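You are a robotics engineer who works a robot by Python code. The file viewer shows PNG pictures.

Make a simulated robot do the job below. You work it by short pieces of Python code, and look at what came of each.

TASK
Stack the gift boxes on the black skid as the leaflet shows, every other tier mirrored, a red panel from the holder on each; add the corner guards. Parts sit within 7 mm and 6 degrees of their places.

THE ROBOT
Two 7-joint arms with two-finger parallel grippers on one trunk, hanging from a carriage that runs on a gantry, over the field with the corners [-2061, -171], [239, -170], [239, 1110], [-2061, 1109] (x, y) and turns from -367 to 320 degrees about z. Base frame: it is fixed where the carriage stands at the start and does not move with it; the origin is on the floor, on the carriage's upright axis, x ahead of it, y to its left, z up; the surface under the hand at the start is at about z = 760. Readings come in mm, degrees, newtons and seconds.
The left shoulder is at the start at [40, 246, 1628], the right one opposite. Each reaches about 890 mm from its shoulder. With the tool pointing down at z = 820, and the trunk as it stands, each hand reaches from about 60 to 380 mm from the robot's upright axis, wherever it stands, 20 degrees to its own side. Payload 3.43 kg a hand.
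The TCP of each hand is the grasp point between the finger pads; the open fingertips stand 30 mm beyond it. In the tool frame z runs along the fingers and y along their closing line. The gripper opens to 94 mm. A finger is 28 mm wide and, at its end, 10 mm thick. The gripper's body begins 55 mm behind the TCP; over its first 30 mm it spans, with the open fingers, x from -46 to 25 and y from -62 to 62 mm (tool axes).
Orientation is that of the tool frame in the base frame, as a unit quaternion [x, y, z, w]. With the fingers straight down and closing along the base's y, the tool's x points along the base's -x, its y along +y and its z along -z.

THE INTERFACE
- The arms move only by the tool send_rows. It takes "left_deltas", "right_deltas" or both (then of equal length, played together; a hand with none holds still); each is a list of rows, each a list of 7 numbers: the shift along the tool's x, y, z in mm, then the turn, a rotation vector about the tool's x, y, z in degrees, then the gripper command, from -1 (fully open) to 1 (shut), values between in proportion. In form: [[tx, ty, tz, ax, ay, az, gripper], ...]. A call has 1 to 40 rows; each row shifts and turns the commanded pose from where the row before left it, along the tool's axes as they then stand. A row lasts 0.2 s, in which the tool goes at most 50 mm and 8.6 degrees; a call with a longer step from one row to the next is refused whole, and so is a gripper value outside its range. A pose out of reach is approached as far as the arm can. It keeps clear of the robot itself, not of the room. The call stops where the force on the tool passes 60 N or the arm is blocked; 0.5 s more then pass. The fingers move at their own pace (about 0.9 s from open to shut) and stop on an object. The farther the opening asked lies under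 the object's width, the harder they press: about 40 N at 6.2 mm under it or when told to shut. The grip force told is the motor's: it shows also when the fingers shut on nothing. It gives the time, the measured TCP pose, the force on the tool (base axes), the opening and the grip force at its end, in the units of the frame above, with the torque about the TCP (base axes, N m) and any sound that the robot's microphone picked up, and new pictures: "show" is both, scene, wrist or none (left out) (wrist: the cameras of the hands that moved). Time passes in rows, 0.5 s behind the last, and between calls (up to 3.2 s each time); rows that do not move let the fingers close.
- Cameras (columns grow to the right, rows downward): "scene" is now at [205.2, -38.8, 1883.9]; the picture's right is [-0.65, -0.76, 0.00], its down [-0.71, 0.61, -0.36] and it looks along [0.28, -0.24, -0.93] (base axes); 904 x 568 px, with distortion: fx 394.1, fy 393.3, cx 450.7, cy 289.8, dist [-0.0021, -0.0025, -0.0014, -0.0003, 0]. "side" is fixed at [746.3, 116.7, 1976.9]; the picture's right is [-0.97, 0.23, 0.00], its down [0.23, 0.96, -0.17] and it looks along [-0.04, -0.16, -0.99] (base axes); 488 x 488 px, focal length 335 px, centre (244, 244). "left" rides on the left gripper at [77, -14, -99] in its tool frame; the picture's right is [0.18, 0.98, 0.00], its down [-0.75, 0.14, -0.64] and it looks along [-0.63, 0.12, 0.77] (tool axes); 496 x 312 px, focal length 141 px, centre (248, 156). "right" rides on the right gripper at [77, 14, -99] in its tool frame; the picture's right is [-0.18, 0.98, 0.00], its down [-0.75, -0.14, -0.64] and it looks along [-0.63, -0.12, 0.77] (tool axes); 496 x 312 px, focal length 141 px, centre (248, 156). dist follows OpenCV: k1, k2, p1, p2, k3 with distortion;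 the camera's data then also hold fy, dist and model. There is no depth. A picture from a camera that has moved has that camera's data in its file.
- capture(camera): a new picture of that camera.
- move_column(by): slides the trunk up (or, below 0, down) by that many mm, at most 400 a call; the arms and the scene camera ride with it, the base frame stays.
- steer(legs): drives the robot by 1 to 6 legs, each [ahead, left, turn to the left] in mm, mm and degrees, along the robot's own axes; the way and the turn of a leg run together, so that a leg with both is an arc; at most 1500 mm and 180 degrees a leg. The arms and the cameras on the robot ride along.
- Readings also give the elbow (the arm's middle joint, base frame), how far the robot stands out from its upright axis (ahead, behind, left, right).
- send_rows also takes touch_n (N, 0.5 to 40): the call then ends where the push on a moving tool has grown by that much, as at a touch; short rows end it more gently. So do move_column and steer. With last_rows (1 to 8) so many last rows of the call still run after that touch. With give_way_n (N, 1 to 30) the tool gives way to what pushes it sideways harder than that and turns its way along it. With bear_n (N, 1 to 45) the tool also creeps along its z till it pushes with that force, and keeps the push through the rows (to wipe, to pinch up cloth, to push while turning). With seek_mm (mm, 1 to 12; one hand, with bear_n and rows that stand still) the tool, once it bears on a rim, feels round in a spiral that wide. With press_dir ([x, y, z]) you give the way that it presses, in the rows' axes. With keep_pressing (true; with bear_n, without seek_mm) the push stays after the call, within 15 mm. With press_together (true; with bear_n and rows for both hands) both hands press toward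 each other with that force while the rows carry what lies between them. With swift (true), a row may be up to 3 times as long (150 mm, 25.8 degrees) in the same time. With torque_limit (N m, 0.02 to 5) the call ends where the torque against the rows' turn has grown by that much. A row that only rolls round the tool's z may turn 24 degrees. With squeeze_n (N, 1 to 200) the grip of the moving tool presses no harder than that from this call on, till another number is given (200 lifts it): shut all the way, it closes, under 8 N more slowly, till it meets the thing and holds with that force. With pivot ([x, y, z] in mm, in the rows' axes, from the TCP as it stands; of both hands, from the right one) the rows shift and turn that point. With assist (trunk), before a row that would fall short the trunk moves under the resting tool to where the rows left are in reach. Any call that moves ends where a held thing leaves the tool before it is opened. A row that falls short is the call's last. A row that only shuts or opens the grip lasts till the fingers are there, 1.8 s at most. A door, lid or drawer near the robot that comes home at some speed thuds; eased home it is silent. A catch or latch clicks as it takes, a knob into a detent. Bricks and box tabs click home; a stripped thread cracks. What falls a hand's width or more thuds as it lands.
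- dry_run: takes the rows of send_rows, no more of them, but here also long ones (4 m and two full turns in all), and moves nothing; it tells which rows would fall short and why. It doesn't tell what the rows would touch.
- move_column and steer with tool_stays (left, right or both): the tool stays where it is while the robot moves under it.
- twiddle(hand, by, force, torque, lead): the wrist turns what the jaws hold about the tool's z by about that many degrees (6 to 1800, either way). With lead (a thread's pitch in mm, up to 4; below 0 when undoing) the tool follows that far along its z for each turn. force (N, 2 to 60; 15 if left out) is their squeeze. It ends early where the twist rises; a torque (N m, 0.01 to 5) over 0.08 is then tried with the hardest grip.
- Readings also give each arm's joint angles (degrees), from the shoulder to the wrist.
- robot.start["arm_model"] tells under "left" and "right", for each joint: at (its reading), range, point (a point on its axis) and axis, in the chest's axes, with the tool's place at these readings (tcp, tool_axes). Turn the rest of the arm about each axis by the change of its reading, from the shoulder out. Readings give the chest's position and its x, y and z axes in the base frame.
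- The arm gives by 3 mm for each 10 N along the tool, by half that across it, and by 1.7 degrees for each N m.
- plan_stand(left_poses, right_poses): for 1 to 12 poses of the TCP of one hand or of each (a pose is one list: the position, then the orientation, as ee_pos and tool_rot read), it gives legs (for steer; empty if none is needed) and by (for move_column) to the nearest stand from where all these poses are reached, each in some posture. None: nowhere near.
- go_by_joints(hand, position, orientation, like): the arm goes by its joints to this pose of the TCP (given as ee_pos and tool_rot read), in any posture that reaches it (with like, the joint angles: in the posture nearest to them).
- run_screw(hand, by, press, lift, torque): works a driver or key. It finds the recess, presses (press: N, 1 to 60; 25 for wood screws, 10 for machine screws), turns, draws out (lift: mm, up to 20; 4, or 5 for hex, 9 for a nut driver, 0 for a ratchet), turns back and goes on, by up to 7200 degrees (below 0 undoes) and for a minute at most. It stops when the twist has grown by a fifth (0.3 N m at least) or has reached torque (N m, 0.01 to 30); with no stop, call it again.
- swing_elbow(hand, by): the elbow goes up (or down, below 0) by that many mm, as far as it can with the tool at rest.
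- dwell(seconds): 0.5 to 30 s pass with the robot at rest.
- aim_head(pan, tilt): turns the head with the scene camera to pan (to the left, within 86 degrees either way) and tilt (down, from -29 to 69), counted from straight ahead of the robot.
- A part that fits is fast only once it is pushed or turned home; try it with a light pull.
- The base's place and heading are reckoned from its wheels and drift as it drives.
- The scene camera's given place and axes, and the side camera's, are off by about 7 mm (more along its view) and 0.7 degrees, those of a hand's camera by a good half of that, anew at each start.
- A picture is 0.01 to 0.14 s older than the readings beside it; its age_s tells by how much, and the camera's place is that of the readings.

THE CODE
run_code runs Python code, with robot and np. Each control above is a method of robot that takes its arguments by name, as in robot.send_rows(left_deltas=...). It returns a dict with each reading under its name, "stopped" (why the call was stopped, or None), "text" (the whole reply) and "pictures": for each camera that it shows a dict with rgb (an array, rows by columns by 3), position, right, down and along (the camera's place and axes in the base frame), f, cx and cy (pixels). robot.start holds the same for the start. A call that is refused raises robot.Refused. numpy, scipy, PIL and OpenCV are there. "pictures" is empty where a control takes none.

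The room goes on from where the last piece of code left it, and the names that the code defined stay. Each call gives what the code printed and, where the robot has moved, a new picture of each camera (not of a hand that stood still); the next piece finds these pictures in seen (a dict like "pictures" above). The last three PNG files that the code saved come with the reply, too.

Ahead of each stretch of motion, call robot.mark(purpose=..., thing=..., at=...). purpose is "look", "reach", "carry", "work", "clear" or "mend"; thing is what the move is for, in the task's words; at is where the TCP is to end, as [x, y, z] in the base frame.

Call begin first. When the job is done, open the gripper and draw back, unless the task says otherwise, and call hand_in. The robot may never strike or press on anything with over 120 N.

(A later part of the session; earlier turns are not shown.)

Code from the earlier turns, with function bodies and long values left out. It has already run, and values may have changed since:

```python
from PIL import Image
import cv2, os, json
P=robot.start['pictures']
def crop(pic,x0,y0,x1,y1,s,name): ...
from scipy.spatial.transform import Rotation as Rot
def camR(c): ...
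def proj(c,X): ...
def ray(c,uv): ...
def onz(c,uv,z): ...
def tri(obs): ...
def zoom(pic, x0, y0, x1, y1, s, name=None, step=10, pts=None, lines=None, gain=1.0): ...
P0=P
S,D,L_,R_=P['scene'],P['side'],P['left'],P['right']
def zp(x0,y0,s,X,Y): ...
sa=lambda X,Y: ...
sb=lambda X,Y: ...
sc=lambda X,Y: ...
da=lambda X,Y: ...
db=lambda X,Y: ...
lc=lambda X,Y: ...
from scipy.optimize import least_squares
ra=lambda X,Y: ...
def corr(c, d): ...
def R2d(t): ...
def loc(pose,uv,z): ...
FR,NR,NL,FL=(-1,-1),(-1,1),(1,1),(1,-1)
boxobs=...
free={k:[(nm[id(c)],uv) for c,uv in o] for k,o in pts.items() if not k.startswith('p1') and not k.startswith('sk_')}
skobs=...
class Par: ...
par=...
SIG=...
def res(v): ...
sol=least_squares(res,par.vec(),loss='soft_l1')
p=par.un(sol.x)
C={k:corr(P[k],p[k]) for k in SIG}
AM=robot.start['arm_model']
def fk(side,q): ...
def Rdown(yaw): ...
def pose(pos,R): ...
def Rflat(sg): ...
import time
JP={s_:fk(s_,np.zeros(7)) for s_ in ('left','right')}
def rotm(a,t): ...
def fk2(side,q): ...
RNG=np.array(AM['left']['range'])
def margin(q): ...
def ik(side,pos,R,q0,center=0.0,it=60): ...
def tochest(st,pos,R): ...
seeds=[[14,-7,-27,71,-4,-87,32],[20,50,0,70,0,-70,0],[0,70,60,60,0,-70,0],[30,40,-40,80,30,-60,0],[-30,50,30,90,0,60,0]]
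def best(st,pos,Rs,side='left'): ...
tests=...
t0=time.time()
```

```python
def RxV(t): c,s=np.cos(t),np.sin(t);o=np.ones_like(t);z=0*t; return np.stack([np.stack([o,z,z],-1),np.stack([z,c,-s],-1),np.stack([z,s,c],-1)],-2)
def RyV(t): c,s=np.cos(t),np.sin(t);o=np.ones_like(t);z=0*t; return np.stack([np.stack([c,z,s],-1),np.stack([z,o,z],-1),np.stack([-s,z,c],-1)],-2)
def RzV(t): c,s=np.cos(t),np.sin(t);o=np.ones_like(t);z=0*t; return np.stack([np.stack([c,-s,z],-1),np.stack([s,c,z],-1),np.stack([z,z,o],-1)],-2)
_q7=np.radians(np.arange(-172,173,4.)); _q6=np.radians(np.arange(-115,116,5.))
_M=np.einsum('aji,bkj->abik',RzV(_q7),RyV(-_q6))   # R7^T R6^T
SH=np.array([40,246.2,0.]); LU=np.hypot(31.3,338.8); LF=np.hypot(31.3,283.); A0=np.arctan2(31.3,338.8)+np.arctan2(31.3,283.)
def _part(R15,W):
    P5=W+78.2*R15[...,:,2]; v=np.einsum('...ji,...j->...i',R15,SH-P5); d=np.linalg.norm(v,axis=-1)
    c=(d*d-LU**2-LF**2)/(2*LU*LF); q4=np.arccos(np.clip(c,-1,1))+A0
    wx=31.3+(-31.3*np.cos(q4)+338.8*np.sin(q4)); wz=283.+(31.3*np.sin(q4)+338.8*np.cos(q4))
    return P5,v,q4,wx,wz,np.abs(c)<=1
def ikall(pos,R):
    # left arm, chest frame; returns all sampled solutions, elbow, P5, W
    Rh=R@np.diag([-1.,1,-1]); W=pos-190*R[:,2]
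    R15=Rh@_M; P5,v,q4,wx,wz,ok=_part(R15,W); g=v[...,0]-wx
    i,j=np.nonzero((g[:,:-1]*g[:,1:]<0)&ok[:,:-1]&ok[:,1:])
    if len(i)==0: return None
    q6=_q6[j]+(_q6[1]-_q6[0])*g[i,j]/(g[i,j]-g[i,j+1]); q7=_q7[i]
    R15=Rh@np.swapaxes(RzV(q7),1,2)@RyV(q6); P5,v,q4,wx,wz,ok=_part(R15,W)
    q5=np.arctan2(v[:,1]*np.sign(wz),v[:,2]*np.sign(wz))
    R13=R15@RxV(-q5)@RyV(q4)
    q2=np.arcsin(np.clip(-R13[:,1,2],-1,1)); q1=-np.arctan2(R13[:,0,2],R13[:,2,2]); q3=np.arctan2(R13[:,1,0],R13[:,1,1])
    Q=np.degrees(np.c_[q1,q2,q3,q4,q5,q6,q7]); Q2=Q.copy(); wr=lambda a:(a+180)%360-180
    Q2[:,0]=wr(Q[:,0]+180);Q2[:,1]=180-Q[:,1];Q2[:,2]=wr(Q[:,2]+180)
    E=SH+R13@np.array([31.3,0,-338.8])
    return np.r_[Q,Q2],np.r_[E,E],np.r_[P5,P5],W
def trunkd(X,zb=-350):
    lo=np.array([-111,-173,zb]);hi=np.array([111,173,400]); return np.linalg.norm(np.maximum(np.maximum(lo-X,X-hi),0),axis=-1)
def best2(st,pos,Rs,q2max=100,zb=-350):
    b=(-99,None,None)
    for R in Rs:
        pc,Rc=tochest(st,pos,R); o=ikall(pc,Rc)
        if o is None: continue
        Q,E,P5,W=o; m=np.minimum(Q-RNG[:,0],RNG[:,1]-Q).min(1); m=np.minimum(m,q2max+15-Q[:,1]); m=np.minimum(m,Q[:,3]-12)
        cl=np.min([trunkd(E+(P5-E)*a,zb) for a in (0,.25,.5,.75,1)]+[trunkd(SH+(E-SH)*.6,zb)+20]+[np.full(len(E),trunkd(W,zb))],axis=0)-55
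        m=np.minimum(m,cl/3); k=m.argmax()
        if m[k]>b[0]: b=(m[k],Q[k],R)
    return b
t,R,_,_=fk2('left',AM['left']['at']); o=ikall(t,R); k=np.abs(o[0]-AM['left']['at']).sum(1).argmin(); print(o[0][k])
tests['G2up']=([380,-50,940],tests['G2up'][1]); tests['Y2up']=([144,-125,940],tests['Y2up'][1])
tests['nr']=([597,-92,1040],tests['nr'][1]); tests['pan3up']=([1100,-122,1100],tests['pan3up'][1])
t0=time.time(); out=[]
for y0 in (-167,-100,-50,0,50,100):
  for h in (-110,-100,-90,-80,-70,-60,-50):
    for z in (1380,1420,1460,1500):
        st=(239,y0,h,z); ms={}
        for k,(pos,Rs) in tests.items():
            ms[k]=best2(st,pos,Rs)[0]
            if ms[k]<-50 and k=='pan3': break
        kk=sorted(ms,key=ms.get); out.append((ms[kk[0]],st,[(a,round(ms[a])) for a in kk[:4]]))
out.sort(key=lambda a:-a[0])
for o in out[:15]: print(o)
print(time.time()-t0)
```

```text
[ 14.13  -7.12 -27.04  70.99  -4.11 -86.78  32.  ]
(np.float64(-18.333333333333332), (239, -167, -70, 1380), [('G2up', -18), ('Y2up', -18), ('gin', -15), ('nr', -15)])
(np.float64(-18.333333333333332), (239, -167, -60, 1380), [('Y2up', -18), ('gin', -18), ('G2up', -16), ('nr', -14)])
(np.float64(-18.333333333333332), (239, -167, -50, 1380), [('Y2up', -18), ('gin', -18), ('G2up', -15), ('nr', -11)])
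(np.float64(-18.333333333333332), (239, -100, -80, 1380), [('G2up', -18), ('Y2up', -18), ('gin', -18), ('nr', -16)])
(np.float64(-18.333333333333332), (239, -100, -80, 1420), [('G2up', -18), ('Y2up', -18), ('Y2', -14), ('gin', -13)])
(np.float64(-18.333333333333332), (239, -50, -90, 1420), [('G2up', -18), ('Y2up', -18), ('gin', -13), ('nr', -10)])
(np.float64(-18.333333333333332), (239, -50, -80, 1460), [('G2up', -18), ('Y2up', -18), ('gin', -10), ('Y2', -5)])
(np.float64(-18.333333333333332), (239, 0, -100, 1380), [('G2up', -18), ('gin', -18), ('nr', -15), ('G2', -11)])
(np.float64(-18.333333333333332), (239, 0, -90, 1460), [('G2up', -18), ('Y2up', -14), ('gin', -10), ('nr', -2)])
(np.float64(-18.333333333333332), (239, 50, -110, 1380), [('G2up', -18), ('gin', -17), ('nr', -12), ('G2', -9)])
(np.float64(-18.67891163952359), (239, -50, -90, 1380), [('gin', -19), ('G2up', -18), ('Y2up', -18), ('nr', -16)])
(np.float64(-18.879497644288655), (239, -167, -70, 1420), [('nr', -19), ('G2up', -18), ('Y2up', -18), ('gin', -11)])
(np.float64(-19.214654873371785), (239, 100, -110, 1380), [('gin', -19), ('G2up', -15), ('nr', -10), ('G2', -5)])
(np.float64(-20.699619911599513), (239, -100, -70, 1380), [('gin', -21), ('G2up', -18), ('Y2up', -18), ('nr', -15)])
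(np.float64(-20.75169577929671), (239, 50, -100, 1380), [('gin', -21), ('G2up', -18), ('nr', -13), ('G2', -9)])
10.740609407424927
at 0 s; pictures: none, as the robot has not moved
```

```python
ax_=[Rdown(0),Rdown(180)]; ay_=[Rdown(90),Rdown(-90)]; fl_=[Rflat(1),Rflat(-1)]
groups={
'box':[([444,-244,800],[Rdown(119),Rdown(-61)]),([465,-41,800],[Rdown(80),Rdown(-100)]),([331,-36,800],[Rdown(54),Rdown(-126)]),([331,-36,940],[Rdown(54),Rdown(-126)]),
       ([235,-255,800],[Rdown(100),Rdown(-80)]),([235,-255,940],[Rdown(100),Rdown(-80)]),([144,-125,800],ay_),([144,-125,940],ay_),([777,-152,855],ay_),([657,-212,855],ax_),([597,-92,1040],ay_),([717,-32,1040],ax_)],
'panpick':[([1100,-122,1030],ay_),([1100,-122,1105],ay_),([971,-122,1105],ay_)],
'lay':[([687,25,877],fl_),([687,25,1030],fl_),([687,90,995],fl_)],
'guard':[([978,-448,975],[Rdown(40),Rdown(-140),Rdown(130),Rdown(-50)]),([812,-465,1060],ax_+ay_),([912,-178,1060],ax_+ay_),([570,0,1060],ax_+ay_),([570,-240,1060],ax_+ay_),([805,0,1060],ax_+ay_),([805,-240,1060],ax_+ay_)]}
def gscore(st,g):
    m=99
    for pos,Rs in groups[g]:
        m=min(m,best2(st,pos,Rs)[0])
        if m<-5: break
    return m
t0=time.time()
Zs=(1300,1350,1400,1450,1500,1550,1590,1628)
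for y0 in (-167,-80,0,80):
  for h in (-110,-90,-70,-55,-40):
    s=''
    for g in groups:
        ms=[gscore((239,y0,h,z),g) for z in Zs]; s+=' | '+g+' '+' '.join('%2d'%max(m,0) if m>0 else ' .' for m in ms)
    print(y0,h,s)
print(time.time()-t0)
```

```text
-167 -110  | box  .  .  .  .  .  .  .  . | panpick  .  .  3  .  .  .  .  . | lay  .  .  .  .  .  .  .  . | guard  .  .  .  .  .  9 13  .
-167 -90  | box  .  .  .  .  .  .  .  . | panpick  5  9 16 22 25  .  .  . | lay  .  .  .  .  .  .  .  . | guard  .  .  .  .  .  8 14  .
-167 -70  | box  .  .  .  .  .  .  .  . | panpick 31 26 19 23 23 10  .  . | lay  .  .  .  2  .  .  .  . | guard  .  .  .  .  3  .  .  .
-167 -55  | box  .  .  .  .  .  .  .  . | panpick 16 17 16 19 11  .  .  . | lay  .  .  4  7  .  .  .  . | guard  .  .  .  .  .  .  .  .
-167 -40  | box  .  .  .  .  .  .  .  . | panpick 10 15  .  .  .  .  .  . | lay  5  8 14 23  .  .  .  . | guard  .  .  .  .  .  .  .  .
-80 -110  | box  .  .  .  .  .  .  .  . | panpick  .  6  8 13  .  .  .  . | lay  .  .  .  .  .  .  .  . | guard  .  .  .  .  0  8  .  .
-80 -90  | box  .  .  .  .  .  .  .  . | panpick 16 22 29 28 29 11  .  . | lay  .  .  .  1  .  .  .  . | guard  .  .  .  .  3  .  .  .
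-80 -70  | box  .  .  .  .  .  .  .  . | panpick 25 22 19 20 24  .  .  . | lay  .  .  .  6  7  .  .  . | guard  .  .  .  .  .  .  .  .
-80 -55  | box  .  .  .  .  .  .  .  . | panpick  6  9 15 17  .  .  .  . | lay  4  5  8 12 19  .  .  . | guard  .  .  .  .  .  .  .  .
-80 -40  | box  .  .  .  .  .  .  .  . | panpick  .  .  .  .  .  .  .  . | lay 14 16 20 30 22  .  .  . | guard  .  .  .  .  .  .  .  .
0 -110  | box  .  .  .  .  .  .  .  . | panpick  4  6 14 20  4  .  .  . | lay  .  .  .  .  .  .  .  . | guard  .  .  .  .  5  .  .  .
0 -90  | box  .  .  .  .  .  .  .  . | panpick 23 29 25 26 24  .  .  . | lay  .  .  .  3  .  .  .  . | guard  .  .  .  .  .  .  .  .
0 -70  | box  .  .  .  .  .  .  .  . | panpick 18 17 17 19 12  .  .  . | lay  0  4  6  8 15  .  .  . | guard  .  .  .  .  .  .  .  .
0 -55  | box  .  .  .  .  .  .  .  . | panpick  9 13  7  .  .  .  .  . | lay 12 12 14 17 25  .  .  . | guard  .  .  .  .  .  .  .  .
0 -40  | box  .  .  .  .  .  .  .  . | panpick  .  .  .  .  .  .  .  . | lay 20 24 34 42 29  .  .  . | guard  .  .  .  .  .  .  .  .
80 -110  | box  .  .  .  .  .  .  .  . | panpick  8  8 14 20  .  .  .  . | lay  .  .  .  1  .  .  .  . | guard  .  .  .  .  .  .  .  .
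80 -90  | box  .  .  .  .  .  .  .  . | panpick 29 23 22 19 15  .  .  . | lay  .  1  5  7 11  .  .  . | guard  .  .  .  .  .  .  .  .
80 -70  | box  .  .  .  .  .  .  .  . | panpick  6 12 17  .  .  .  .  . | lay 12 12 13 16 19  .  .  . | guard  .  .  .  .  .  .  .  .
80 -55  | box  .  .  .  .  .  .  .  . | panpick  .  .  .  .  .  .  .  . | lay 15 17 20 27 34  .  .  . | guard  .  .  .  .  .  .  .  .
80 -40  | box  .  .  .  .  .  .  .  . | panpick  .  .  .  .  .  .  .  . | lay 19 27 36 44 30  .  .  . | guard  .  .  .  .  .  .  .  .
9.142534017562866
at 0 s; pictures: none, as the robot has not moved
```

```python
def q2R(q): return Rot.from_quat(q).as_matrix()
def rows_from(p0,R0,wps):
    # wps: list of (pos,R,grip)
    rows=[];p=np.array(p0,float);R=R0
    for pos,Rn,g in wps:
        pos=np.array(pos,float)
        rows.append([float(x) for x in np.r_[R.T@(pos-p),np.degrees(Rot.from_matrix(R.T@Rn).as_rotvec()),g]]); p=pos;R=Rn
    return rows
st0=robot.start
pR,RR=st0['right_ee_pos'],q2R(st0['right_tool_rot'])
for z in (850,900,950,1000,1050,1100):
    r=robot.dry_run(right_deltas=rows_from(pR,RR,[([310,-240,z],Rdown(0),-1),([60,-240,z],Rdown(0),-1)]+[([60,y,z],Rdown(0),-1) for y in (-200,-160,-120,-80,-40,0)]))
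    print(z,r['text'] if isinstance(r,dict) else r)
print(r.keys())
```

```text
850 every row is in reach
900 every row is in reach
950 every row is in reach
1000 every row is in reach
1050 every row is in reach
1100 every row is in reach
dict_keys(['stopped', 'text', 'every row is in reach', 'pictures'])
at 0 s; pictures: scene, side
```

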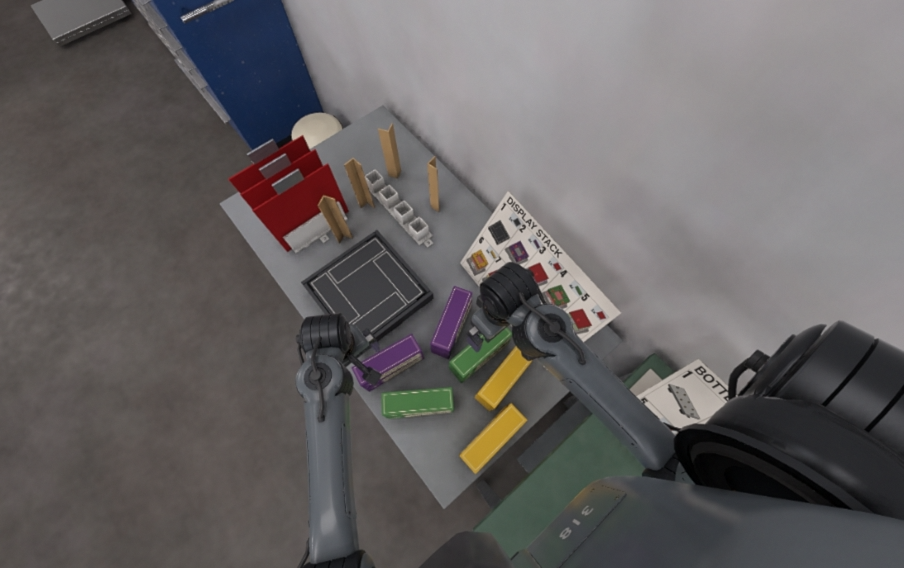

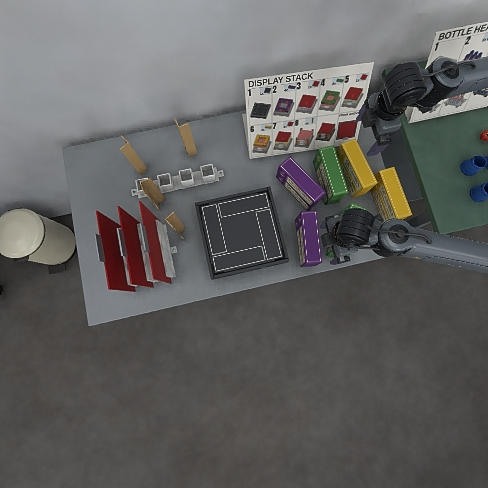

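```python
for z in (1130,1160,1190,1220,1260):
    r=robot.dry_run(right_deltas=rows_from(pR,RR,[([310,-240,1100],Rdown(0),-1),([60,-240,1050],Rdown(0),-1),([60,0,1050],Rdown(0),-1),([60,0,z],Rdown(0),-1)]))
    print(z,r['text'])
# hand level, pointing to +y, under the trunk
Rl=np.c_[[-1,0,0],[0,0,1],[0,1,0]].astype(float); print(np.linalg.det(Rl))
r=robot.dry_run(right_deltas=rows_from(pR,RR,[([200,-100,1100],Rl,-1),([30,0,1150],Rl,-1)]+[([30,0,z],Rl,-1) for z in range(1200,1500,25)])); print(r['text'])
```

```text
1130 every row is in reach
1160 every row is in reach
1190 every row is in reach
1220 every row is in reach
1260 right hand would fall short: row 4 (row 4: joint 6 at its end (1 is at the shoulder); short by 28.0 mm and 0.0 degrees; no clear posture reaches the last pose from here; it does with the tool turned by [21.0, 21.0, 0.0] degrees about the base axes; with assist the robot looks for a place from which the rows are in reach)
1.0
right hand would fall short: row 1, 2, 3, 4, 5, 6, 7, 8, 9, 10, 11, 12, 13, 14 (row 1: the arm would meet the robot's body; short by 157.0 mm and 76.0 degrees; no clear posture reaches the last pose from here; with assist the robot looks for a place from which the rows are in reach)
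at 0 s; pictures: scene, side
```

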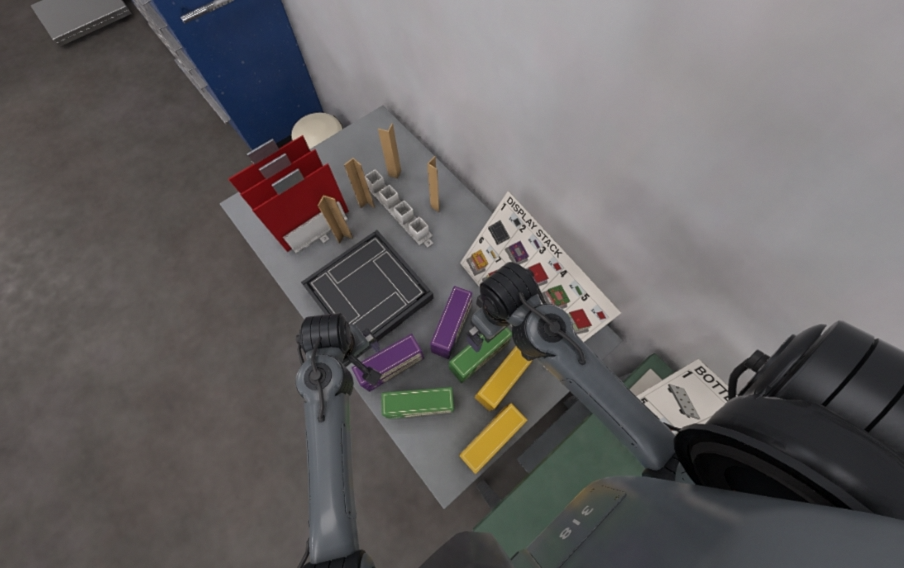

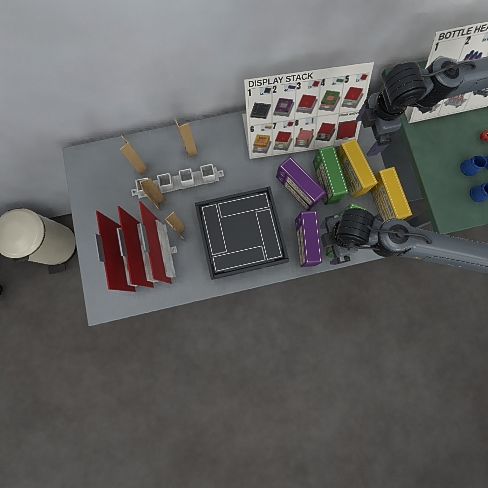

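```python
_b2=best2
def best2(st,pos,Rs,q2max=100,zb=-170): return _b2(st,pos,Rs,q2max,zb)
for y0 in (-167,-80,0,80,160):
  for h in (-110,-90,-75,-60,-45):
    s=''
    for g in groups:
        ms=[gscore((239,y0,h,z),g) for z in Zs]; s+=' | '+g+' '+' '.join('%2d'%max(m,0) if m>0 else ' .' for m in ms)
    print('%4d %4d'%(y0,h),s)
for st in [(239,0,-65,1500),(239,0,-65,1550)]:
    print(st)
    for g in groups:
        for pos,Rs in groups[g]:
            m,q,_=best2(st,pos,Rs); print(g,pos,round(m),None if q is None else q.round())
```

```text
-167 -110  | box  .  .  .  5  8  2  .  . | panpick  .  .  3  .  .  .  .  . | lay  .  .  .  .  .  .  .  . | guard  .  .  .  .  .  9 16  .
-167  -90  | box  .  .  .  .  .  3  .  . | panpick  5  9 16 22 25  .  .  . | lay  .  .  .  .  .  .  .  . | guard  .  .  .  .  .  8 14  .
-167  -75  | box  .  .  .  .  3  5  .  . | panpick 29 30 22 26 24 13  .  . | lay  .  .  .  .  .  .  .  . | guard  .  .  .  .  2 11  .  .
-167  -60  | box  .  .  .  .  5  8  0  . | panpick 21 19 21 17 21  .  .  . | lay  .  .  .  3  .  .  .  . | guard  .  .  .  .  .  .  .  .
-167  -45  | box  .  .  .  1  9 10  3  . | panpick  7 13 17  .  .  .  .  . | lay  .  3  9 15  .  .  .  . | guard  .  .  .  .  .  .  .  .
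 -80 -110  | box  .  .  .  . 10  9  1  . | panpick  .  6  8 13  .  .  .  . | lay  .  .  .  .  .  .  .  . | guard  .  .  .  .  0  8  .  .
 -80  -90  | box  .  .  .  .  3  4  .  . | panpick 16 22 29 28 29 11  .  . | lay  .  .  .  1  .  .  .  . | guard  .  .  .  .  3  .  .  .
 -80  -75  | box  .  .  .  .  4  3  .  . | panpick 30 25 19 22 23  9  .  . | lay  .  .  .  3  .  .  .  . | guard  .  .  .  .  .  .  .  .
 -80  -60  | box  .  .  .  0  8  2  .  . | panpick 16 16 15 20  9  .  .  . | lay  0  1  4  9 14  .  .  . | guard  .  .  .  .  .  .  .  .
 -80  -45  | box  .  .  1  8  4  .  .  . | panpick 11 12  .  .  .  .  .  . | lay 10 12 14 22 23  .  .  . | guard  .  .  .  .  .  .  .  .
   0 -110  | box  .  .  .  .  5  9  4  . | panpick  4  6 14 20  4  .  .  . | lay  .  .  .  .  .  .  .  . | guard  .  .  .  .  5  .  .  .
   0  -90  | box  .  .  .  .  5  3  .  . | panpick 23 29 25 26 24  .  .  . | lay  .  .  .  3  .  .  .  . | guard  .  .  .  .  .  .  .  .
   0  -75  | box  .  .  .  0  5  .  .  . | panpick 23 20 22 18 20  .  .  . | lay  .  2  4  7 12  .  .  . | guard  .  .  .  .  .  .  .  .
   0  -60  | box  .  .  .  5  .  .  .  . | panpick  7 11 16  6  .  .  .  . | lay  7 10 12 13 20  .  .  . | guard  .  .  .  .  .  .  .  .
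   0  -45  | box  .  .  .  .  .  .  .  . | panpick  .  .  .  .  .  .  .  . | lay 16 16 23 33 31  .  .  . | guard  .  .  .  .  .  .  .  .
  80 -110  | box  .  .  .  .  6  9  4  . | panpick  8  8 14 20  .  .  .  . | lay  .  .  .  1  .  .  .  . | guard  .  .  .  .  .  .  .  .
  80  -90  | box  .  .  .  2  6  .  .  . | panpick 29 23 22 19 15  .  .  . | lay  .  1  5  7 11  .  .  . | guard  .  .  .  .  .  .  .  .
  80  -75  | box  .  .  .  2  .  .  .  . | panpick 13 11 16 17  .  .  .  . | lay  5  8 10 12 17  .  .  . | guard  .  .  .  .  .  .  .  .
  80  -60  | box  .  .  0  .  .  .  .  . | panpick 12  .  .  .  .  .  .  . | lay 14 17 18 22 28  .  .  . | guard  .  .  .  .  .  .  .  .
  80  -45  | box  .  .  .  .  .  .  .  . | panpick  .  .  .  .  .  .  .  . | lay 18 25 33 43 33  .  .  . | guard  .  .  .  .  .  .  .  .
 160 -110  | box  .  .  .  3 12 10  .  . | panpick 11 13 16  4  .  .  .  . | lay  .  .  .  0  4  .  .  . | guard  .  .  .  .  .  .  .  .
 160  -90  | box  .  .  3 10  4  .  .  . | panpick 14 18 17  9  .  .  .  . | lay  0  3  5  9 14  .  .  . | guard  .  .  .  .  .  .  .  .
 160  -75  | box  2  .  3  0  .  .  .  . | panpick 11 12  .  .  .  .  .  . | lay  8 10 14 18 23  .  .  . | guard  .  .  .  .  .  .  .  .
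 160  -60  | box  .  .  .  .  .  .  .  . | panpick  .  .  .  .  .  .  .  . | lay 14 22 22 30 36  .  .  . | guard  .  .  .  .  .  .  .  .
 160  -45  | box  .  .  .  .  .  .  .  . | panpick  .  .  .  .  .  .  .  . | lay 20 28 36 45 30  .  .  . | guard  .  .  .  .  .  .  .  .
(239, 0, -65, 1500)
box [444, -244, 800] 30 [  45.   14. -111.   69.  -43.  -29.  -36.]
box [465, -41, 800] 50 [ 18.  41. -96.  94. -22. -49.  76.]
box [331, -36, 800] 38 [  2.  27. -86.  89.  -7. -62.  32.]
box [331, -36, 940] 28 [ -8.  30. -87. 116.  55. -82. -28.]
box [235, -255, 800] 2 [  42.  -21. -128.   45.  -47.  -20.  148.]
box [235, -255, 940] 13 [  53.  -10. -110.   78.  -70.  -33.  -16.]
box [144, -125, 800] 3 [   2.   -7.  -86.   59.   -3.  -66. -116.]
box [144, -125, 940] 11 [  -0.    1.  -85.   91.    0.  -90. -120.]
box [777, -152, 855] 43 [  45.   54.  -96.   73.  -41.  -12. -100.]
box [657, -212, 855] 41 [  51.   42. -106.   80.  -43.  -20.    8.]
box [597, -92, 1040] 13 [ 40.  68. -80. 131. -71. -37. -60.]
box [717, -32, 1040] 20 [-35.  85.  -6. 124. -57. -25.   0.]
panpick [1100, -122, 1030] -99 None
panpick [1100, -122, 1105] 25 [ 43.  35.  32.  37.  17. -90.  92.]
panpick [971, -122, 1105] 24 [ 94.  16. 121.  75.  60.  11. -28.]
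lay [687, 25, 877] 32 [-28.  29. -12.  44.  -1.  82. -72.]
lay [687, 25, 1030] 18 [ -48.   15.   37.   84.  -64.   52. -104.]
lay [687, 90, 995] 18 [ -48.   26.   25.   66.  -66.   69. -116.]
guard [978, -448, 975] -99 None
guard [812, -465, 1060] 27 [ 48.   7.   5.  39. -20. -87.  76.]
guard [912, -178, 1060] 25 [  89.   66. -122.   79.  -57.    6.   80.]
guard [570, 0, 1060] 1 [-25.  67. -18. 143. -80. -49. -68.]
guard [570, -240, 1060] 24 [  87.   40. -122.  116.  -60.  -17.   48.]
guard [805, 0, 1060] 23 [ 88.   6. 124. 114.  59. -15. -52.]
guard [805, -240, 1060] 26 [  89.   58. -121.   91.  -58.   -1.    8.]
(239, 0, -65, 1550)
box [444, -244, 800] 22 [ 33.  11. -97.  53. -38. -31. -56.]
box [465, -41, 800] 47 [  10.   36.  -87.   81.  -16.  -44. -116.]
box [331, -36, 800] 33 [  3.  22. -88.  76.  -6. -54.  32.]
box [331, -36, 940] 37 [  15.   30.  -94.  107.  -45.  -71. -104.]
box [235, -255, 800] -7 [  10.  -17.  -61.   31.   -1.  -51. -132.]
box [235, -255, 940] 11 [  46.  -10. -109.   68.  -63.  -37.  -28.]
box [144, -125, 800] -4 [   1.  -14.  -85.   39.    0.  -54. -120.]
box [144, -125, 940] 9 [   1.   -0.  -85.   82.   -4.  -82. -116.]
box [777, -152, 855] 48 [  40.   46.  -95.   60.  -36.   -9. -104.]
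box [657, -212, 855] 45 [  43.   37. -100.   67.  -39.  -19.    0.]
box [597, -92, 1040] 21 [ 45.  65. -94. 123. -58. -39. -68.]
box [717, -32, 1040] 28 [-20.  77. -23. 116. -55. -29.  -8.]
panpick [1100, -122, 1030] -99 None
panpick [1100, -122, 1105] 12 [ 45.  38.  32.  24.  -1. -80. 108.]
panpick [971, -122, 1105] 27 [  84.   70. -119.   69.  -57.   10. -112.]
lay [687, 25, 877] -99 None
lay [687, 25, 1030] 24 [-42.  43. -30.  71.  59.  60. -28.]
lay [687, 90, 995] 26 [ -40.   32.    8.   52.  -56.   80. -116.]
guard [978, -448, 975] -99 None
guard [812, -465, 1060] 14 [ 51.   5.   4.  26.  -0. -77. 148.]
guard [912, -178, 1060] 31 [  77.   62. -116.   72.  -52.    5.  -12.]
guard [570, 0, 1060] 10 [-37.  54.  -8. 134. -73. -55.   0.]
guard [570, -240, 1060] 27 [  78.   39. -119.  110.  -57.  -20.  -48.]
guard [805, 0, 1060] 23 [ -9.  92. -40. 109. -42. -12. -12.]
guard [805, -240, 1060] 29 [  78.   56. -114.   84.  -55.   -4.    4.]
at 0 s; pictures: none, as the robot has not moved
```

```python
def yy(a): return [Rdown(a),Rdown(a-180)]
def tier(piles,zp_,mir):
    g=[]
    for x,y,a in piles: g+=[([x,y,810],yy(a)),([x,y,940],yy(a))]
    s=-1 if mir else 1
    for (dx,dy),Rs in (((90,-30*s),ay_),((-90,30*s),ay_),((-30*s,-90),ax_),((30*s,90),ax_)):
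        g+=[([687+dx,-122+dy,zp_],Rs),([687+dx,-122+dy,zp_+70],Rs)]
    return g
def pan(x,z): return [([x,-122,1040],ay_),([x,-122,1110],ay_),([687,40,z],fl_),([687,110,z+10],fl_),([687,40,z+70],fl_)]
groups.update(t1=tier([(444,-244,119),(465,-41,80)],868,0),p1=pan(971,877),t2=tier([(329,-250,90),(331,-36,54)],926,1),p2=pan(1036,935),t3=tier([(235,-255,100),(144,-125,93)],984,0),p3=pan(1100,993))
Zs=(1400,1430,1460,1490,1520,1550)
for y0 in (-167,-120,-80,-40,0,50):
  for h in (-75,-65,-55,-45):
    s=''
    for g in ('t1','p1','t2','p2','t3','p3'):
        ms=[gscore((239,y0,h,z),g) for z in Zs]; s+=' | '+g+' '+' '.join('%2d'%max(m,0) if m>0 else ' .' for m in ms)
    print('%4d %4d'%(y0,h),s)
print('leaflet top L',tri([(C['scene'],(507.7,191.5)),(C['side'],(244.2,79.5))]))
print('leaflet top R',tri([(C['scene'],(621.5,313)),(C['side'],(374,62))]))
print('leaflet bot R',onz(C['right'],ra(105,137),767))
print('green table corners',onz(C['side'],[(440,234),(383,69)],765))
print('other leaflet',tri([(C['scene'],(697,359.5)),(C['side'],(437,32))]))
```

```text
-167  -75  | t1  3  6  7 15 17 30 | p1  .  .  .  .  .  . | t2  .  .  5  8 13 10 | p2  3  2  .  .  .  . | t3  .  .  .  .  4  4 | p3  0  1  2  1  .  .
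-167  -65  | t1  0  6 11 16 22 28 | p1  7  .  .  .  .  . | t2  .  1  6 11 17 14 | p2  .  4  7  .  .  . | t3  .  .  .  0  5  8 | p3  .  .  .  4  6  .
-167  -55  | t1  .  4  9 15 21 27 | p1 10  9  .  .  .  . | t2  .  4  9 14 16 25 | p2  4  7 11  9  .  . | t3  .  .  .  1  7 11 | p3  .  1  4  7  .  .
-167  -45  | t1  0  5 10 15 21 27 | p1 19 16  3  .  .  . | t2  4  9 13 18 23 23 | p2 12 14 20 16  .  . | t3  .  .  1  5 10 12 | p3  7 10  .  .  .  .
-120  -75  | t1  1  6 11 16 22 28 | p1  6  .  .  .  .  . | t2  .  0  5 11 16 13 | p2  .  1  6  .  .  . | t3  .  .  .  .  3  6 | p3  .  .  .  1  7  .
-120  -65  | t1  .  4  9 15 21 27 | p1  7 12  .  .  .  . | t2  .  3  8 13 19 24 | p2  2  4  7 12  .  . | t3  .  .  .  0  6  6 | p3  .  0  2  4  7  2
-120  -55  | t1  0  5 10 15 21 27 | p1 13 17 13  .  .  . | t2  2  7 12 16 22 21 | p2  8 10 13 18 13  . | t3  .  .  .  3  8  7 | p3  2  6  8 10  .  .
-120  -45  | t1  1  7 12 17 23 26 | p1 22 23 20  .  .  . | t2  5 10 16 20 19 16 | p2 15 18 19 19 19  . | t3  .  .  3  8  9  5 | p3 10  .  .  .  .  .
 -80  -75  | t1  0  4 10 15 21 27 | p1  4  9  .  .  .  . | t2  .  2  8 13 18 18 | p2  0  1  5  9  .  . | t3  .  .  .  0  5  4 | p3  .  .  0  2  5  9
 -80  -65  | t1  0  5 10 15 21 27 | p1 10 12 15  .  .  . | t2  1  5 11 14 19 21 | p2  4  7 10 12 14  . | t3  .  .  .  2  8  4 | p3  .  2  5  8 10  .
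 -80  -55  | t1  1  7 12 17 23 27 | p1 14 19 22 11  .  . | t2  5  9 13 18 18 15 | p2  9 12 15 19 22  8 | t3  .  .  1  6  6  2 | p3  5  8 10  .  .  .
 -80  -45  | t1  4  9 15 21 22 19 | p1 21 20 22 18  .  . | t2  7 12 17 16 13  9 | p2 18 17 18 22 22  6 | t3  .  .  6  6  2  . | p3  .  .  .  .  .  .
 -40  -75  | t1  0  5 10 15 21 27 | p1  7 10 14  .  .  . | t2  0  5 10 13 14 22 | p2  5  6  7 10 14  . | t3  .  .  .  1  6  2 | p3  .  0  4  5  7  9
 -40  -65  | t1  1  7 12 17 23 28 | p1 12 15 18 15  .  . | t2  2  6 12 17 19 15 | p2  7 10 12 15 19 15 | t3  .  .  0  5  5  1 | p3  2  4  7 10  5  .
 -40  -55  | t1  4  9 15 21 24 20 | p1 18 23 22 23  .  . | t2  3 11 15 15 12  9 | p2 13 15 18 20 22 22 | t3  .  1  5  3  0  . | p3  9 11  .  .  .  .
 -40  -45  | t1  7 12 18 21 17 11 | p1 21 20 20 22  .  . | t2 10 13 11  9  6  2 | p2 14 16 20 21  9  . | t3  1  3  2  .  .  . | p3  .  .  .  .  .  .
   0  -75  | t1  1  7 12 17 23 28 | p1 10 12 15 16  .  . | t2  1  5 11 14 19 17 | p2  5  8 10 12 15 15 | t3  .  .  .  4  4  . | p3  1  3  5  8 10  .
   0  -65  | t1  4  9 15 21 25 24 | p1 16 18 20 23  .  . | t2  5  9 13 17 13  9 | p2 10 13 16 18 20 23 | t3  .  0  4  4  0  . | p3  6  7 10  9  .  .
   0  -55  | t1  7 12 18 23 20 14 | p1 22 21 23 21 11  . | t2 10 14 14 11  7  1 | p2 16 19 18 20 25 15 | t3  .  4  2  .  .  . | p3 11  .  .  .  .  .
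   0  -45  | t1 11 16 20 17 12  5 | p1 18 20 19 20 13  . | t2  8 10  8  5  0  . | p2 14 18 18  1  .  . | t3  .  .  .  .  .  . | p3  .  .  .  .  .  .
  50  -75  | t1  4 10 15 21 26 27 | p1 15 17 19 22  5  . | t2  4  8 13 18 17 11 | p2  9 11 15 17 19 22 | t3  .  0  4  3  0  . | p3  6  7  9 11  .  .
  50  -65  | t1  8 13 19 24 23 17 | p1 18 21 22 22 19  . | t2  8 13 17 14  9  2 | p2 13 16 19 20 23 23 | t3  .  4  2  .  .  . | p3  9 11  .  .  .  .
  50  -55  | t1 12 17 22 19 14  5 | p1 20 20 22 20 22  . | t2 12 12 10  6  0  . | p2 14 16 20 21  7  . | t3  1  1  .  .  .  . | p3  .  .  .  .  .  .
  50  -45  | t1 17 17 14  9  2  . | p1 17 16 18 20 20  . | t2  6  5  2  .  .  . | p2 14  .  .  .  .  . | t3  .  .  .  .  .  . | p3  .  .  .  .  .  .
leaflet top L (array([ 579.1 , -550.61, 1025.6 ]), [array([ 0.37, -0.58]), array([0.19, 0.58])])
leaflet top R (array([ 162.52, -520.39, 1026.87]), [array([ 0.08, -0.1 ]), array([0.02, 0.1 ])])
leaflet bot R [[ 174.48 -371.88  767.  ]]
green table corners [[ -28.11   41.24  765.  ]
 [ -26.42 -659.72  765.  ]]
other leaflet (array([   3.45, -515.65, 1111.34]), [array([ 0.56, -0.66]), array([0.1 , 0.61])])
at 0 s; pictures: none, as the robot has not moved
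```

```python
from scipy.spatial.transform import Slerp
def YP(yaw,pitch=0.,roll=0.):
    # fingers down at yaw, then pitched about the tool's x, then about the tool's y
    return Rdown(yaw)@rotm((1,0,0),np.radians(pitch))@rotm((0,1,0),np.radians(roll))
def toYP(R,near=0.):
    a=Rot.from_matrix(R@np.diag([-1.,1,-1])).as_euler('ZXY',degrees=True)
    return np.array([near+(a[0]-near+180)%360-180,-a[1],a[2]])
def gw(w): return float(np.clip(1-2*w/94.,-1,1))
def dense(wps,blend):
    # wps rows: x y z yaw pitch roll grip ; corners rounded
    W=np.array(wps,float); out=[W[0]]
    ln=lambda a,b: max(np.linalg.norm((b-a)[:3]),np.linalg.norm((b-a)[3:6])*2,1e-6)
    for i in range(1,len(W)):
        if i==len(W)-1: a=W[i]; b=None
        else:
            r=blend[i-1] if hasattr(blend,'__len__') else blend
            a=W[i]+(W[i-1]-W[i])*min(.5 if i>1 else .8,r/ln(W[i-1],W[i])); b=W[i]+(W[i+1]-W[i])*min(.5 if i<len(W)-2 else .8,r/ln(W[i],W[i+1]))
        s=out[-1]; out+=[s+(a-s)*t for t in np.linspace(0,1,41)[1:]]
        if b is not None: out+=[(1-t)**2*a+2*t*(1-t)*W[i]+t*t*b for t in np.linspace(0,1,31)[1:]]
    return np.array(out)
def timed(Dn,v=45.,w=8.,ramp=2.,n=None):
    ds=np.maximum(np.linalg.norm(np.diff(Dn[:,:3],axis=0),axis=1)/v,np.linalg.norm(np.diff(Dn[:,3:6],axis=0),axis=1)/w)+1e-9
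    s=np.r_[0,np.cumsum(ds)]; N=n or int(np.ceil(s[-1]+ramp))
    k=np.arange(N)+.5; vel=np.minimum(1,np.minimum(k,N-k)/max(ramp,1e-3)); u=np.cumsum(vel)/vel.sum()*s[-1]
    return np.array([np.interp(u,s,Dn[:,j]) for j in range(7)]).T
def plan(start,wps,blend=40,v=45.,w=8.,ramp=2.,n=None):
    T=timed(dense([start]+list(wps),blend),v,w,ramp,n)
    return rows_from(start[:3],YP(*start[3:6]),[(t[:3],YP(*t[3:6]),t[6]) for t in T]),T
print(toYP(YP(30,20,10)),YP(0,90)[:,2],YP(0,-90)[:,2],YP(180,90)[:,2])
def emu(st,wps,label=''):
    # dry run of base-frame waypoints as if the robot stood at st (robot still at the start)
    W=[]
    for w_ in wps:
        pc,Rc=tochest(st,w_[:3],np.eye(3)); W.append(list(pc+np.array([0.6,-.3,1628.2]))+[w_[3]-st[2],w_[4] if len(w_)>4 else 0,0,0])
    s0=list(st0['left_ee_pos'])+[0,0,0,0]
    r=robot.dry_run(left_deltas=rows_from(s0[:3],YP(0),[(t[:3],YP(*t[3:6]),0) for t in W])); print(label,r['text'])
st=(237,-85,-57,1470)
emu(st,[(444,-244,950,-61),(444,-244,866,-61),(444,-244,950,-61),(777,-152,950,-90),(777,-152,868,-90),(777,-152,950,-90),(444,-244,950,-61),(444,-244,812,-61),(444,-244,950,-61),(657,-212,950,0),(657,-212,868,0)],'t1a')
emu(st,[(465,-41,950,-100),(465,-41,812,-100),(465,-41,950,-100),(717,-32,950,0),(717,-32,868,0),(717,-32,950,0),(465,-41,950,-100),(597,-92,950,-90),(597,-92,868,-90)],'t1b')
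for yw in (90,-90):
  for pt in (90,-90):
    ye=0 if YP(0,pt)[1,2]<0 else (180 if yw>0 else -180)
    for x,z in ((971,877),(1036,935),(1100,993)):
        emu(st,[(597,-92,950,-90),(800,-122,1100,yw),(x,-122,1100,yw),(x,-122,1040,yw),(x,-122,1115,yw),(x-50,50,1115,yw),((x+687)/2,130,1050,(yw+ye)/2,pt/2),(687,100,z+50,ye,pt),(687,30,z,ye,pt),(687,100,z,ye,pt)],'pan %d %d %d'%(yw,pt,x))
```

```text
[30. 20. 10.] [ 0. -1. -0.] [ 0.  1. -0.] [ 0.  1. -0.]
t1a every row is in reach
t1b every row is in reach
pan 90 90 971 left hand would fall short: row 2, 3, 4, 5, 6, 7 (row 2: joint 5, 7 at its end (1 is at the shoulder); short by 134.0 mm and 96.0 degrees; another posture of the arm reaches the last pose; with assist the robot looks for a place from which the rows are in reach)
pan 90 90 1036 left hand would fall short: row 2, 3, 4, 5, 6, 7 (row 2: joint 5, 7 at its end (1 is at the shoulder); short by 134.0 mm and 96.0 degrees; another posture of the arm reaches the last pose; with assist the robot looks for a place from which the rows are in reach)
pan 90 90 1100 left hand would fall short: row 2, 3, 4, 5, 6, 7 (row 2: joint 5, 7 at its end (1 is at the shoulder); short by 134.0 mm and 96.0 degrees; another posture of the arm reaches the last pose; with assist the robot looks for a place from which the rows are in reach)
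pan 90 -90 971 left hand would fall short: row 2, 3, 4, 5, 6, 7, 8, 9, 10 (row 2: joint 5, 7 at its end (1 is at the shoulder); short by 134.0 mm and 96.0 degrees; another posture of the arm reaches the last pose; with assist the robot looks for a place from which the rows are in reach)
pan 90 -90 1036 left hand would fall short: row 2, 3, 4, 5, 6, 7, 8, 9, 10 (row 2: joint 5, 7 at its end (1 is at the shoulder); short by 134.0 mm and 96.0 degrees; another posture of the arm reaches the last pose; with assist the robot looks for a place from which the rows are in reach)
pan 90 -90 1100 left hand would fall short: row 2, 3, 4, 5, 6, 7, 8, 9, 10 (row 2: joint 5, 7 at its end (1 is at the shoulder); short by 134.0 mm and 96.0 degrees; another posture of the arm reaches the last pose; with assist the robot looks for a place from which the rows are in reach)
pan -90 90 971 left hand would fall short: row 8, 9, 10 (row 8: joint 3 at its end (1 is at the shoulder); short by 150.0 mm and 49.0 degrees; another posture of the arm reaches the last pose; with assist the robot looks for a place from which the rows are in reach)
pan -90 90 1036 left hand would fall short: row 8, 9, 10 (row 8: joint 3 at its end (1 is at the shoulder); short by 144.0 mm and 48.0 degrees; another posture of the arm reaches the last pose; with assist the robot looks for a place from which the rows are in reach)
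pan -90 90 1100 left hand would fall short: row 4, 5, 8, 9, 10 (row 4: joint 3 at its end (1 is at the shoulder); short by 31.0 mm and 0.0 degrees; another posture of the arm reaches the last pose; with assist the robot looks for a place from which the rows are in reach)
pan -90 -90 971 left hand would fall short: row 8 (row 8: joint 5 at its end (1 is at the shoulder); short by 142.0 mm and 46.0 degrees; another posture of the arm reaches the last pose; with assist the robot looks for a place from which the rows are in reach)
pan -90 -90 1036 left hand would fall short: row 8, 9, 10 (row 8: joint 2, 3 at its end (1 is at the shoulder); short by 108.0 mm and 35.0 degrees; another posture of the arm reaches the last pose; with assist the robot looks for a place from which the rows are in reach)
pan -90 -90 1100 left hand would fall short: row 4, 5, 8, 9, 10 (row 4: joint 3 at its end (1 is at the shoulder); short by 31.0 mm and 0.0 degrees; another posture of the arm reaches the last pose; with assist the robot looks for a place from which the rows are in reach)
at 0 s; pictures: scene, side
```

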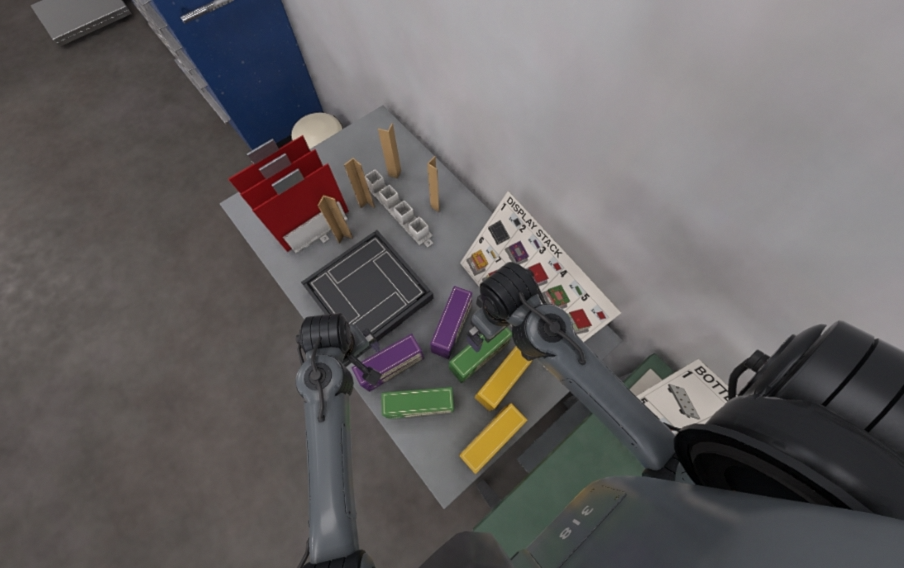

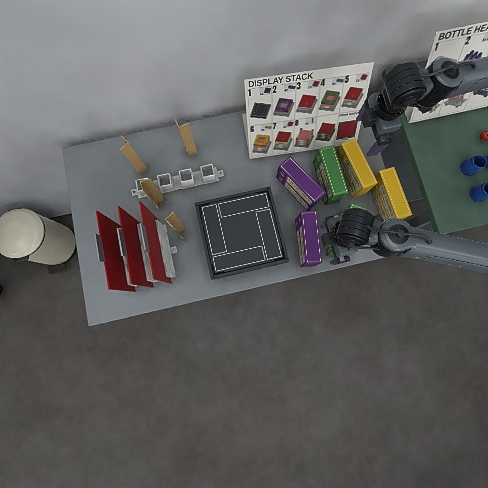

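```python
def sols(st,pos,R,mmin=3,every=3):
    pc,Rc=tochest(st,pos,R); o=ikall(pc,Rc)
    if o is None: return []
    Q=o[0]; m=np.minimum(Q-RNG[:,0],RNG[:,1]-Q).min(1); k=np.nonzero((m>mmin)&(Q[:,1]<=90))[0][::every]
    return [(Q[i].round(),round(m[i])) for i in k]
for nm_,pos,R in [('pick1',[971,-122,1040],YP(-90)),('pick1up',[971,-122,1115],YP(-90)),('pick1+',[971,-122,1115],YP(90)),('layA',[687,30,877],YP(0,90)),('layAup',[687,30,1030],YP(0,90)),('layB',[687,30,877],YP(180,-90))]:
    print(nm_)
    for q,m in sols(st,pos,R): print('   ',q,m)
```

```text
pick1
    [  22.   28.   11.   66.   77. -111. -132.] 4
    [  20.   25.   18.   71.   62. -108. -120.] 7
    [  18.   22.   24.   75.   46. -106. -108.] 9
    [  17.   19.   30.   78.   30. -105.  -96.] 10
    [  18.   17.   35.   80.   13. -104.  -84.] 11
    [  19.   15.   40.   80.   -4. -104.  -72.] 11
    [  20.   14.   46.   79.  -21. -104.  -60.] 11
    [  23.   14.   50.   77.  -37. -105.  -48.] 10
    [  26.   15.   55.   74.  -53. -107.  -36.] 8
    [  30.   15.   59.   69.  -69. -109.  -24.] 6
    [ 56.  70. -72.  68. -72.  -5.  52.] 12
    [  91.   69. -126.   73.  -57.   10.   64.] 21
    [ 98.  20. 137.  76.  43.  18. 136.] 10
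    [ 89.  14. 123.  72.  59.   9. 148.] 24
    [ 77.  10. 104.  67.  74.  -7. 160.] 10
pick1up
    [ 69.  75. -79.  75. -80.  -3.  56.] 4
    [115.  23. 141.  86.  30.  27. 124.] 6
    [106.  16. 128.  83.  49.  21. 136.] 19
    [ 94.  10. 112.  78.  68.   8. 148.] 16
pick1+
    [  69.   75.  -79.   75.  -80.   -3. -124.] 4
    [115.  23. 141.  86.  30.  27. -56.] 6
    [106.  16. 128.  83.  49.  21. -44.] 19
    [ 94.  10. 112.  78.  68.   8. -32.] 16
layA
    [ -8.  37. -41.  17. -61. 108.  52.] 7
    [-19.  38. -21.  32. -51.  93.  64.] 22
    [-25.  37. -14.  39. -39.  88.  76.] 27
    [-29.  37. -12.  44. -26.  86.  88.] 29
    [-31.  36. -13.  47. -12.  85. 100.] 30
    [-32.  36. -15.  48.   2.  85. 112.] 30
    [-31.  35. -17.  47.  16.  85. 124.] 30
    [-29.  33. -20.  43.  30.  86. 136.] 29
    [-27.  31. -21.  38.  43.  89. 148.] 24
    [-22.  27. -19.  29.  54.  95. 160.] 12
layAup
    [-50.  24.  38.  82. -73.  57.  72.] 11
    [-57.  28.  30.  87. -53.  63.  84.] 9
    [-62.  33.  24.  90. -33.  67.  96.] 4
    [-58.  56. -23.  84.  64.  61. 156.] 8
layB
    [  -8.   37.  -41.   17.  -61.  108. -128.] 7
    [ -19.   38.  -21.   32.  -51.   93. -116.] 22
    [ -25.   37.  -14.   39.  -39.   88. -104.] 27
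    [-29.  37. -12.  44. -26.  86. -92.] 29
    [-31.  36. -13.  47. -12.  85. -80.] 30
    [-32.  36. -15.  48.   2.  85. -68.] 30
    [-31.  35. -17.  47.  16.  85. -56.] 30
    [-29.  33. -20.  43.  30.  86. -44.] 29
    [-27.  31. -21.  38.  43.  89. -32.] 26
    [-22.  27. -19.  29.  54.  95. -20.] 20
at 0 s; pictures: none, as the robot has not moved
```

```python
LOG=[]; PICS=[]; STAND=0
cur=dict(robot.start)
def keep(r,tag=''):
    global cur
    if 'left_ee_pos' in r: cur=r; LOG.append((tag,{k:v for k,v in r.items() if k!='pictures'}))
    return r
def brief(r=None,side='left'):
    r=r or cur
    print('t',r['time_s'],'stop:',r['stopped'],'| pos',np.round(r[side+'_ee_pos'],1),'ypr',toYP(q2R(r[side+'_tool_rot'])).round(2),'w',r[side+'_width'],'gf',r[side+'_gripper_force'],'F',r[side+'_ft_force'],'T',r[side+'_ft_torque'],'\n   q',r[side+'_joint angles'],'chest',r['chest position'])
def snap(*cams,tag=''):
    out=[]
    for c in cams:
        r=robot.capture(camera=c); pic=dict(r['pictures'][c]); pic.update(cam=c,stand=STAND,tag=tag,id=len(PICS),state={k:v for k,v in cur.items() if k!='pictures'})
        PICS.append(pic); out.append(pic)
    return out if len(out)>1 else out[0]
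for c in ('scene','side','left','right'):
    pic=dict(P0[c]); pic.update(cam=c,stand=0,tag='start',id=len(PICS),state={k:v for k,v in cur.items() if k!='pictures'}); PICS.append(pic)
def arc(dx,dy,th):
    t=np.radians(th)
    if abs(t)<1e-6: return [dx,dy,0.]
    V=np.array([[np.sin(t),-(1-np.cos(t))],[1-np.cos(t),np.sin(t)]])/t
    a=np.linalg.solve(V,[dx,dy]); return [float(a[0]),float(a[1]),float(th)]
robot.mark(purpose='reach',thing='purple gift box',at=[497,-469,1069])
r=keep(robot.steer(legs=[arc(234,-85,-58)]),'drive1'); STAND=1
print(r['text'])
robot.mark(purpose='look',thing='black skid and gift boxes',at=[float(x) for x in cur['left_ee_pos']])
r=keep(robot.aim_head(pan=8,tilt=69)); print(r['head pan, tilt'])
a=snap('scene','side','left','right',tag='after drive')
print([ (x['id'],x['position']) for x in a])
```

```text
time_s: 3.1
left_ee_pos: [486.0, -472.7, 1068.0]
left_tool_rot: [0.492, 0.871, 0.001, 0.0]
left_ft_force: [0.3, 0.1, 0.2]
left_ft_torque: [-0.04, 0.03, -0.03]
left_width: 94.1
left_gripper_force: 0.1
left_joint angles: [14.1, -7.1, -27.0, 71.0, -4.5, -86.8, 32.4]
left_elbow: [471.7, -113.9, 1312.2]
right_ee_pos: [186.4, -474.8, 1153.1]
right_tool_rot: [0.492, 0.87, 0.001, 0.0]
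right_ft_force: [0.2, 0.0, -0.3]
right_ft_torque: [0.03, -0.01, 0.01]
right_width: 93.8
right_gripper_force: 0.3
right_joint angles: [-20.6, 1.8, -2.7, 122.3, 3.6, -101.7, -0.4]
right_elbow: [-11.6, -175.7, 1300.6]
trunk travel left (down, up): [-781.0, 0.0]
robot x, y, heading: [227.7, -84.5, -58.7]
stands out: [516.0, 111.0, 310.0, 308.0]
chest position: [231.6, -86.6, 1628.5]
chest axes: [[0.5163, -0.8564, -0.0001], [0.8564, 0.5163, 0.0001], [0.0, -0.0001, 1.0]]
head pan, tilt: [-40.6, 68.8]
[8.0, 68.8]
[(4, array([ 352.3, -269. , 1883.8])), (5, array([ 746.3,  116.7, 1976.9])), (6, array([ 433.1, -414.4, 1167.2])), (7, array([ 157.6, -403.5, 1252.1]))]
at 5 s; pictures: scene, right, left, side
```

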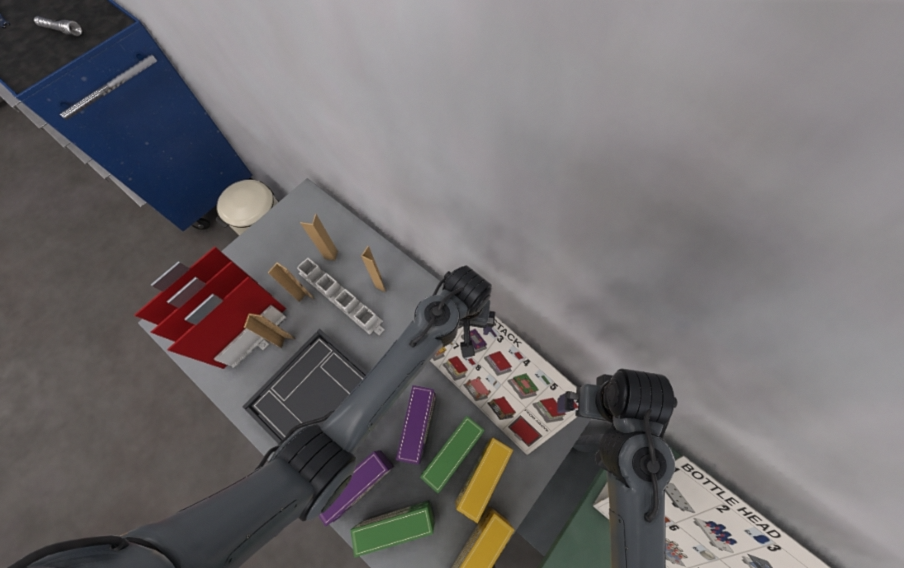

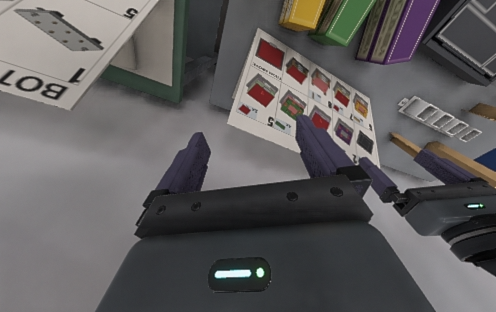

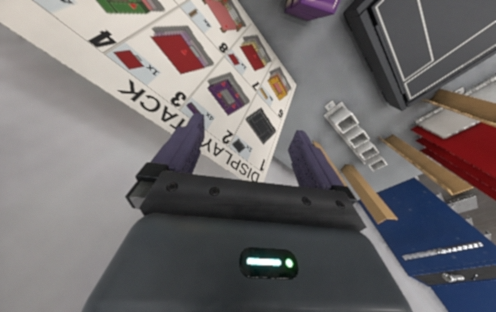

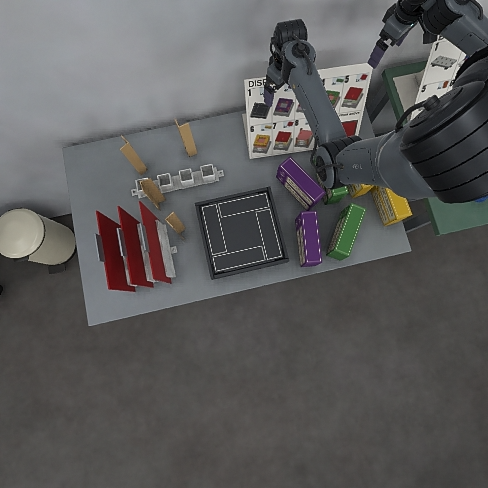

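```python
TL,TR,BL,BR=np.array([579.1,-550.6,1026]),np.array([162.5,-520.4,1026]),p['leafBL'].copy(),np.array([174.5,-371.9,767.])
def rectify(c,O,U,V,w,h):
    uu,vv=np.meshgrid((np.arange(w)+.5)/w,(np.arange(h)+.5)/h); X=O+uu[...,None]*U+vv[...,None]*V
    q=proj(c,X.reshape(-1,3)).reshape(h,w,2).astype(np.float32)-.5
    return cv2.remap(c['rgb'],q[...,0],q[...,1],cv2.INTER_CUBIC)
for i,n in ((6,'a.png'),(3,'b.png'),(7,'c.png')):
    c=corr(PICS[i],p[PICS[i]['cam']]); Image.fromarray(rectify(c,TL,TR-TL,BL-TL,1400,1000)).save(n)
```

```text
at 5 s; pictures: a.png, b.png, c.png
```

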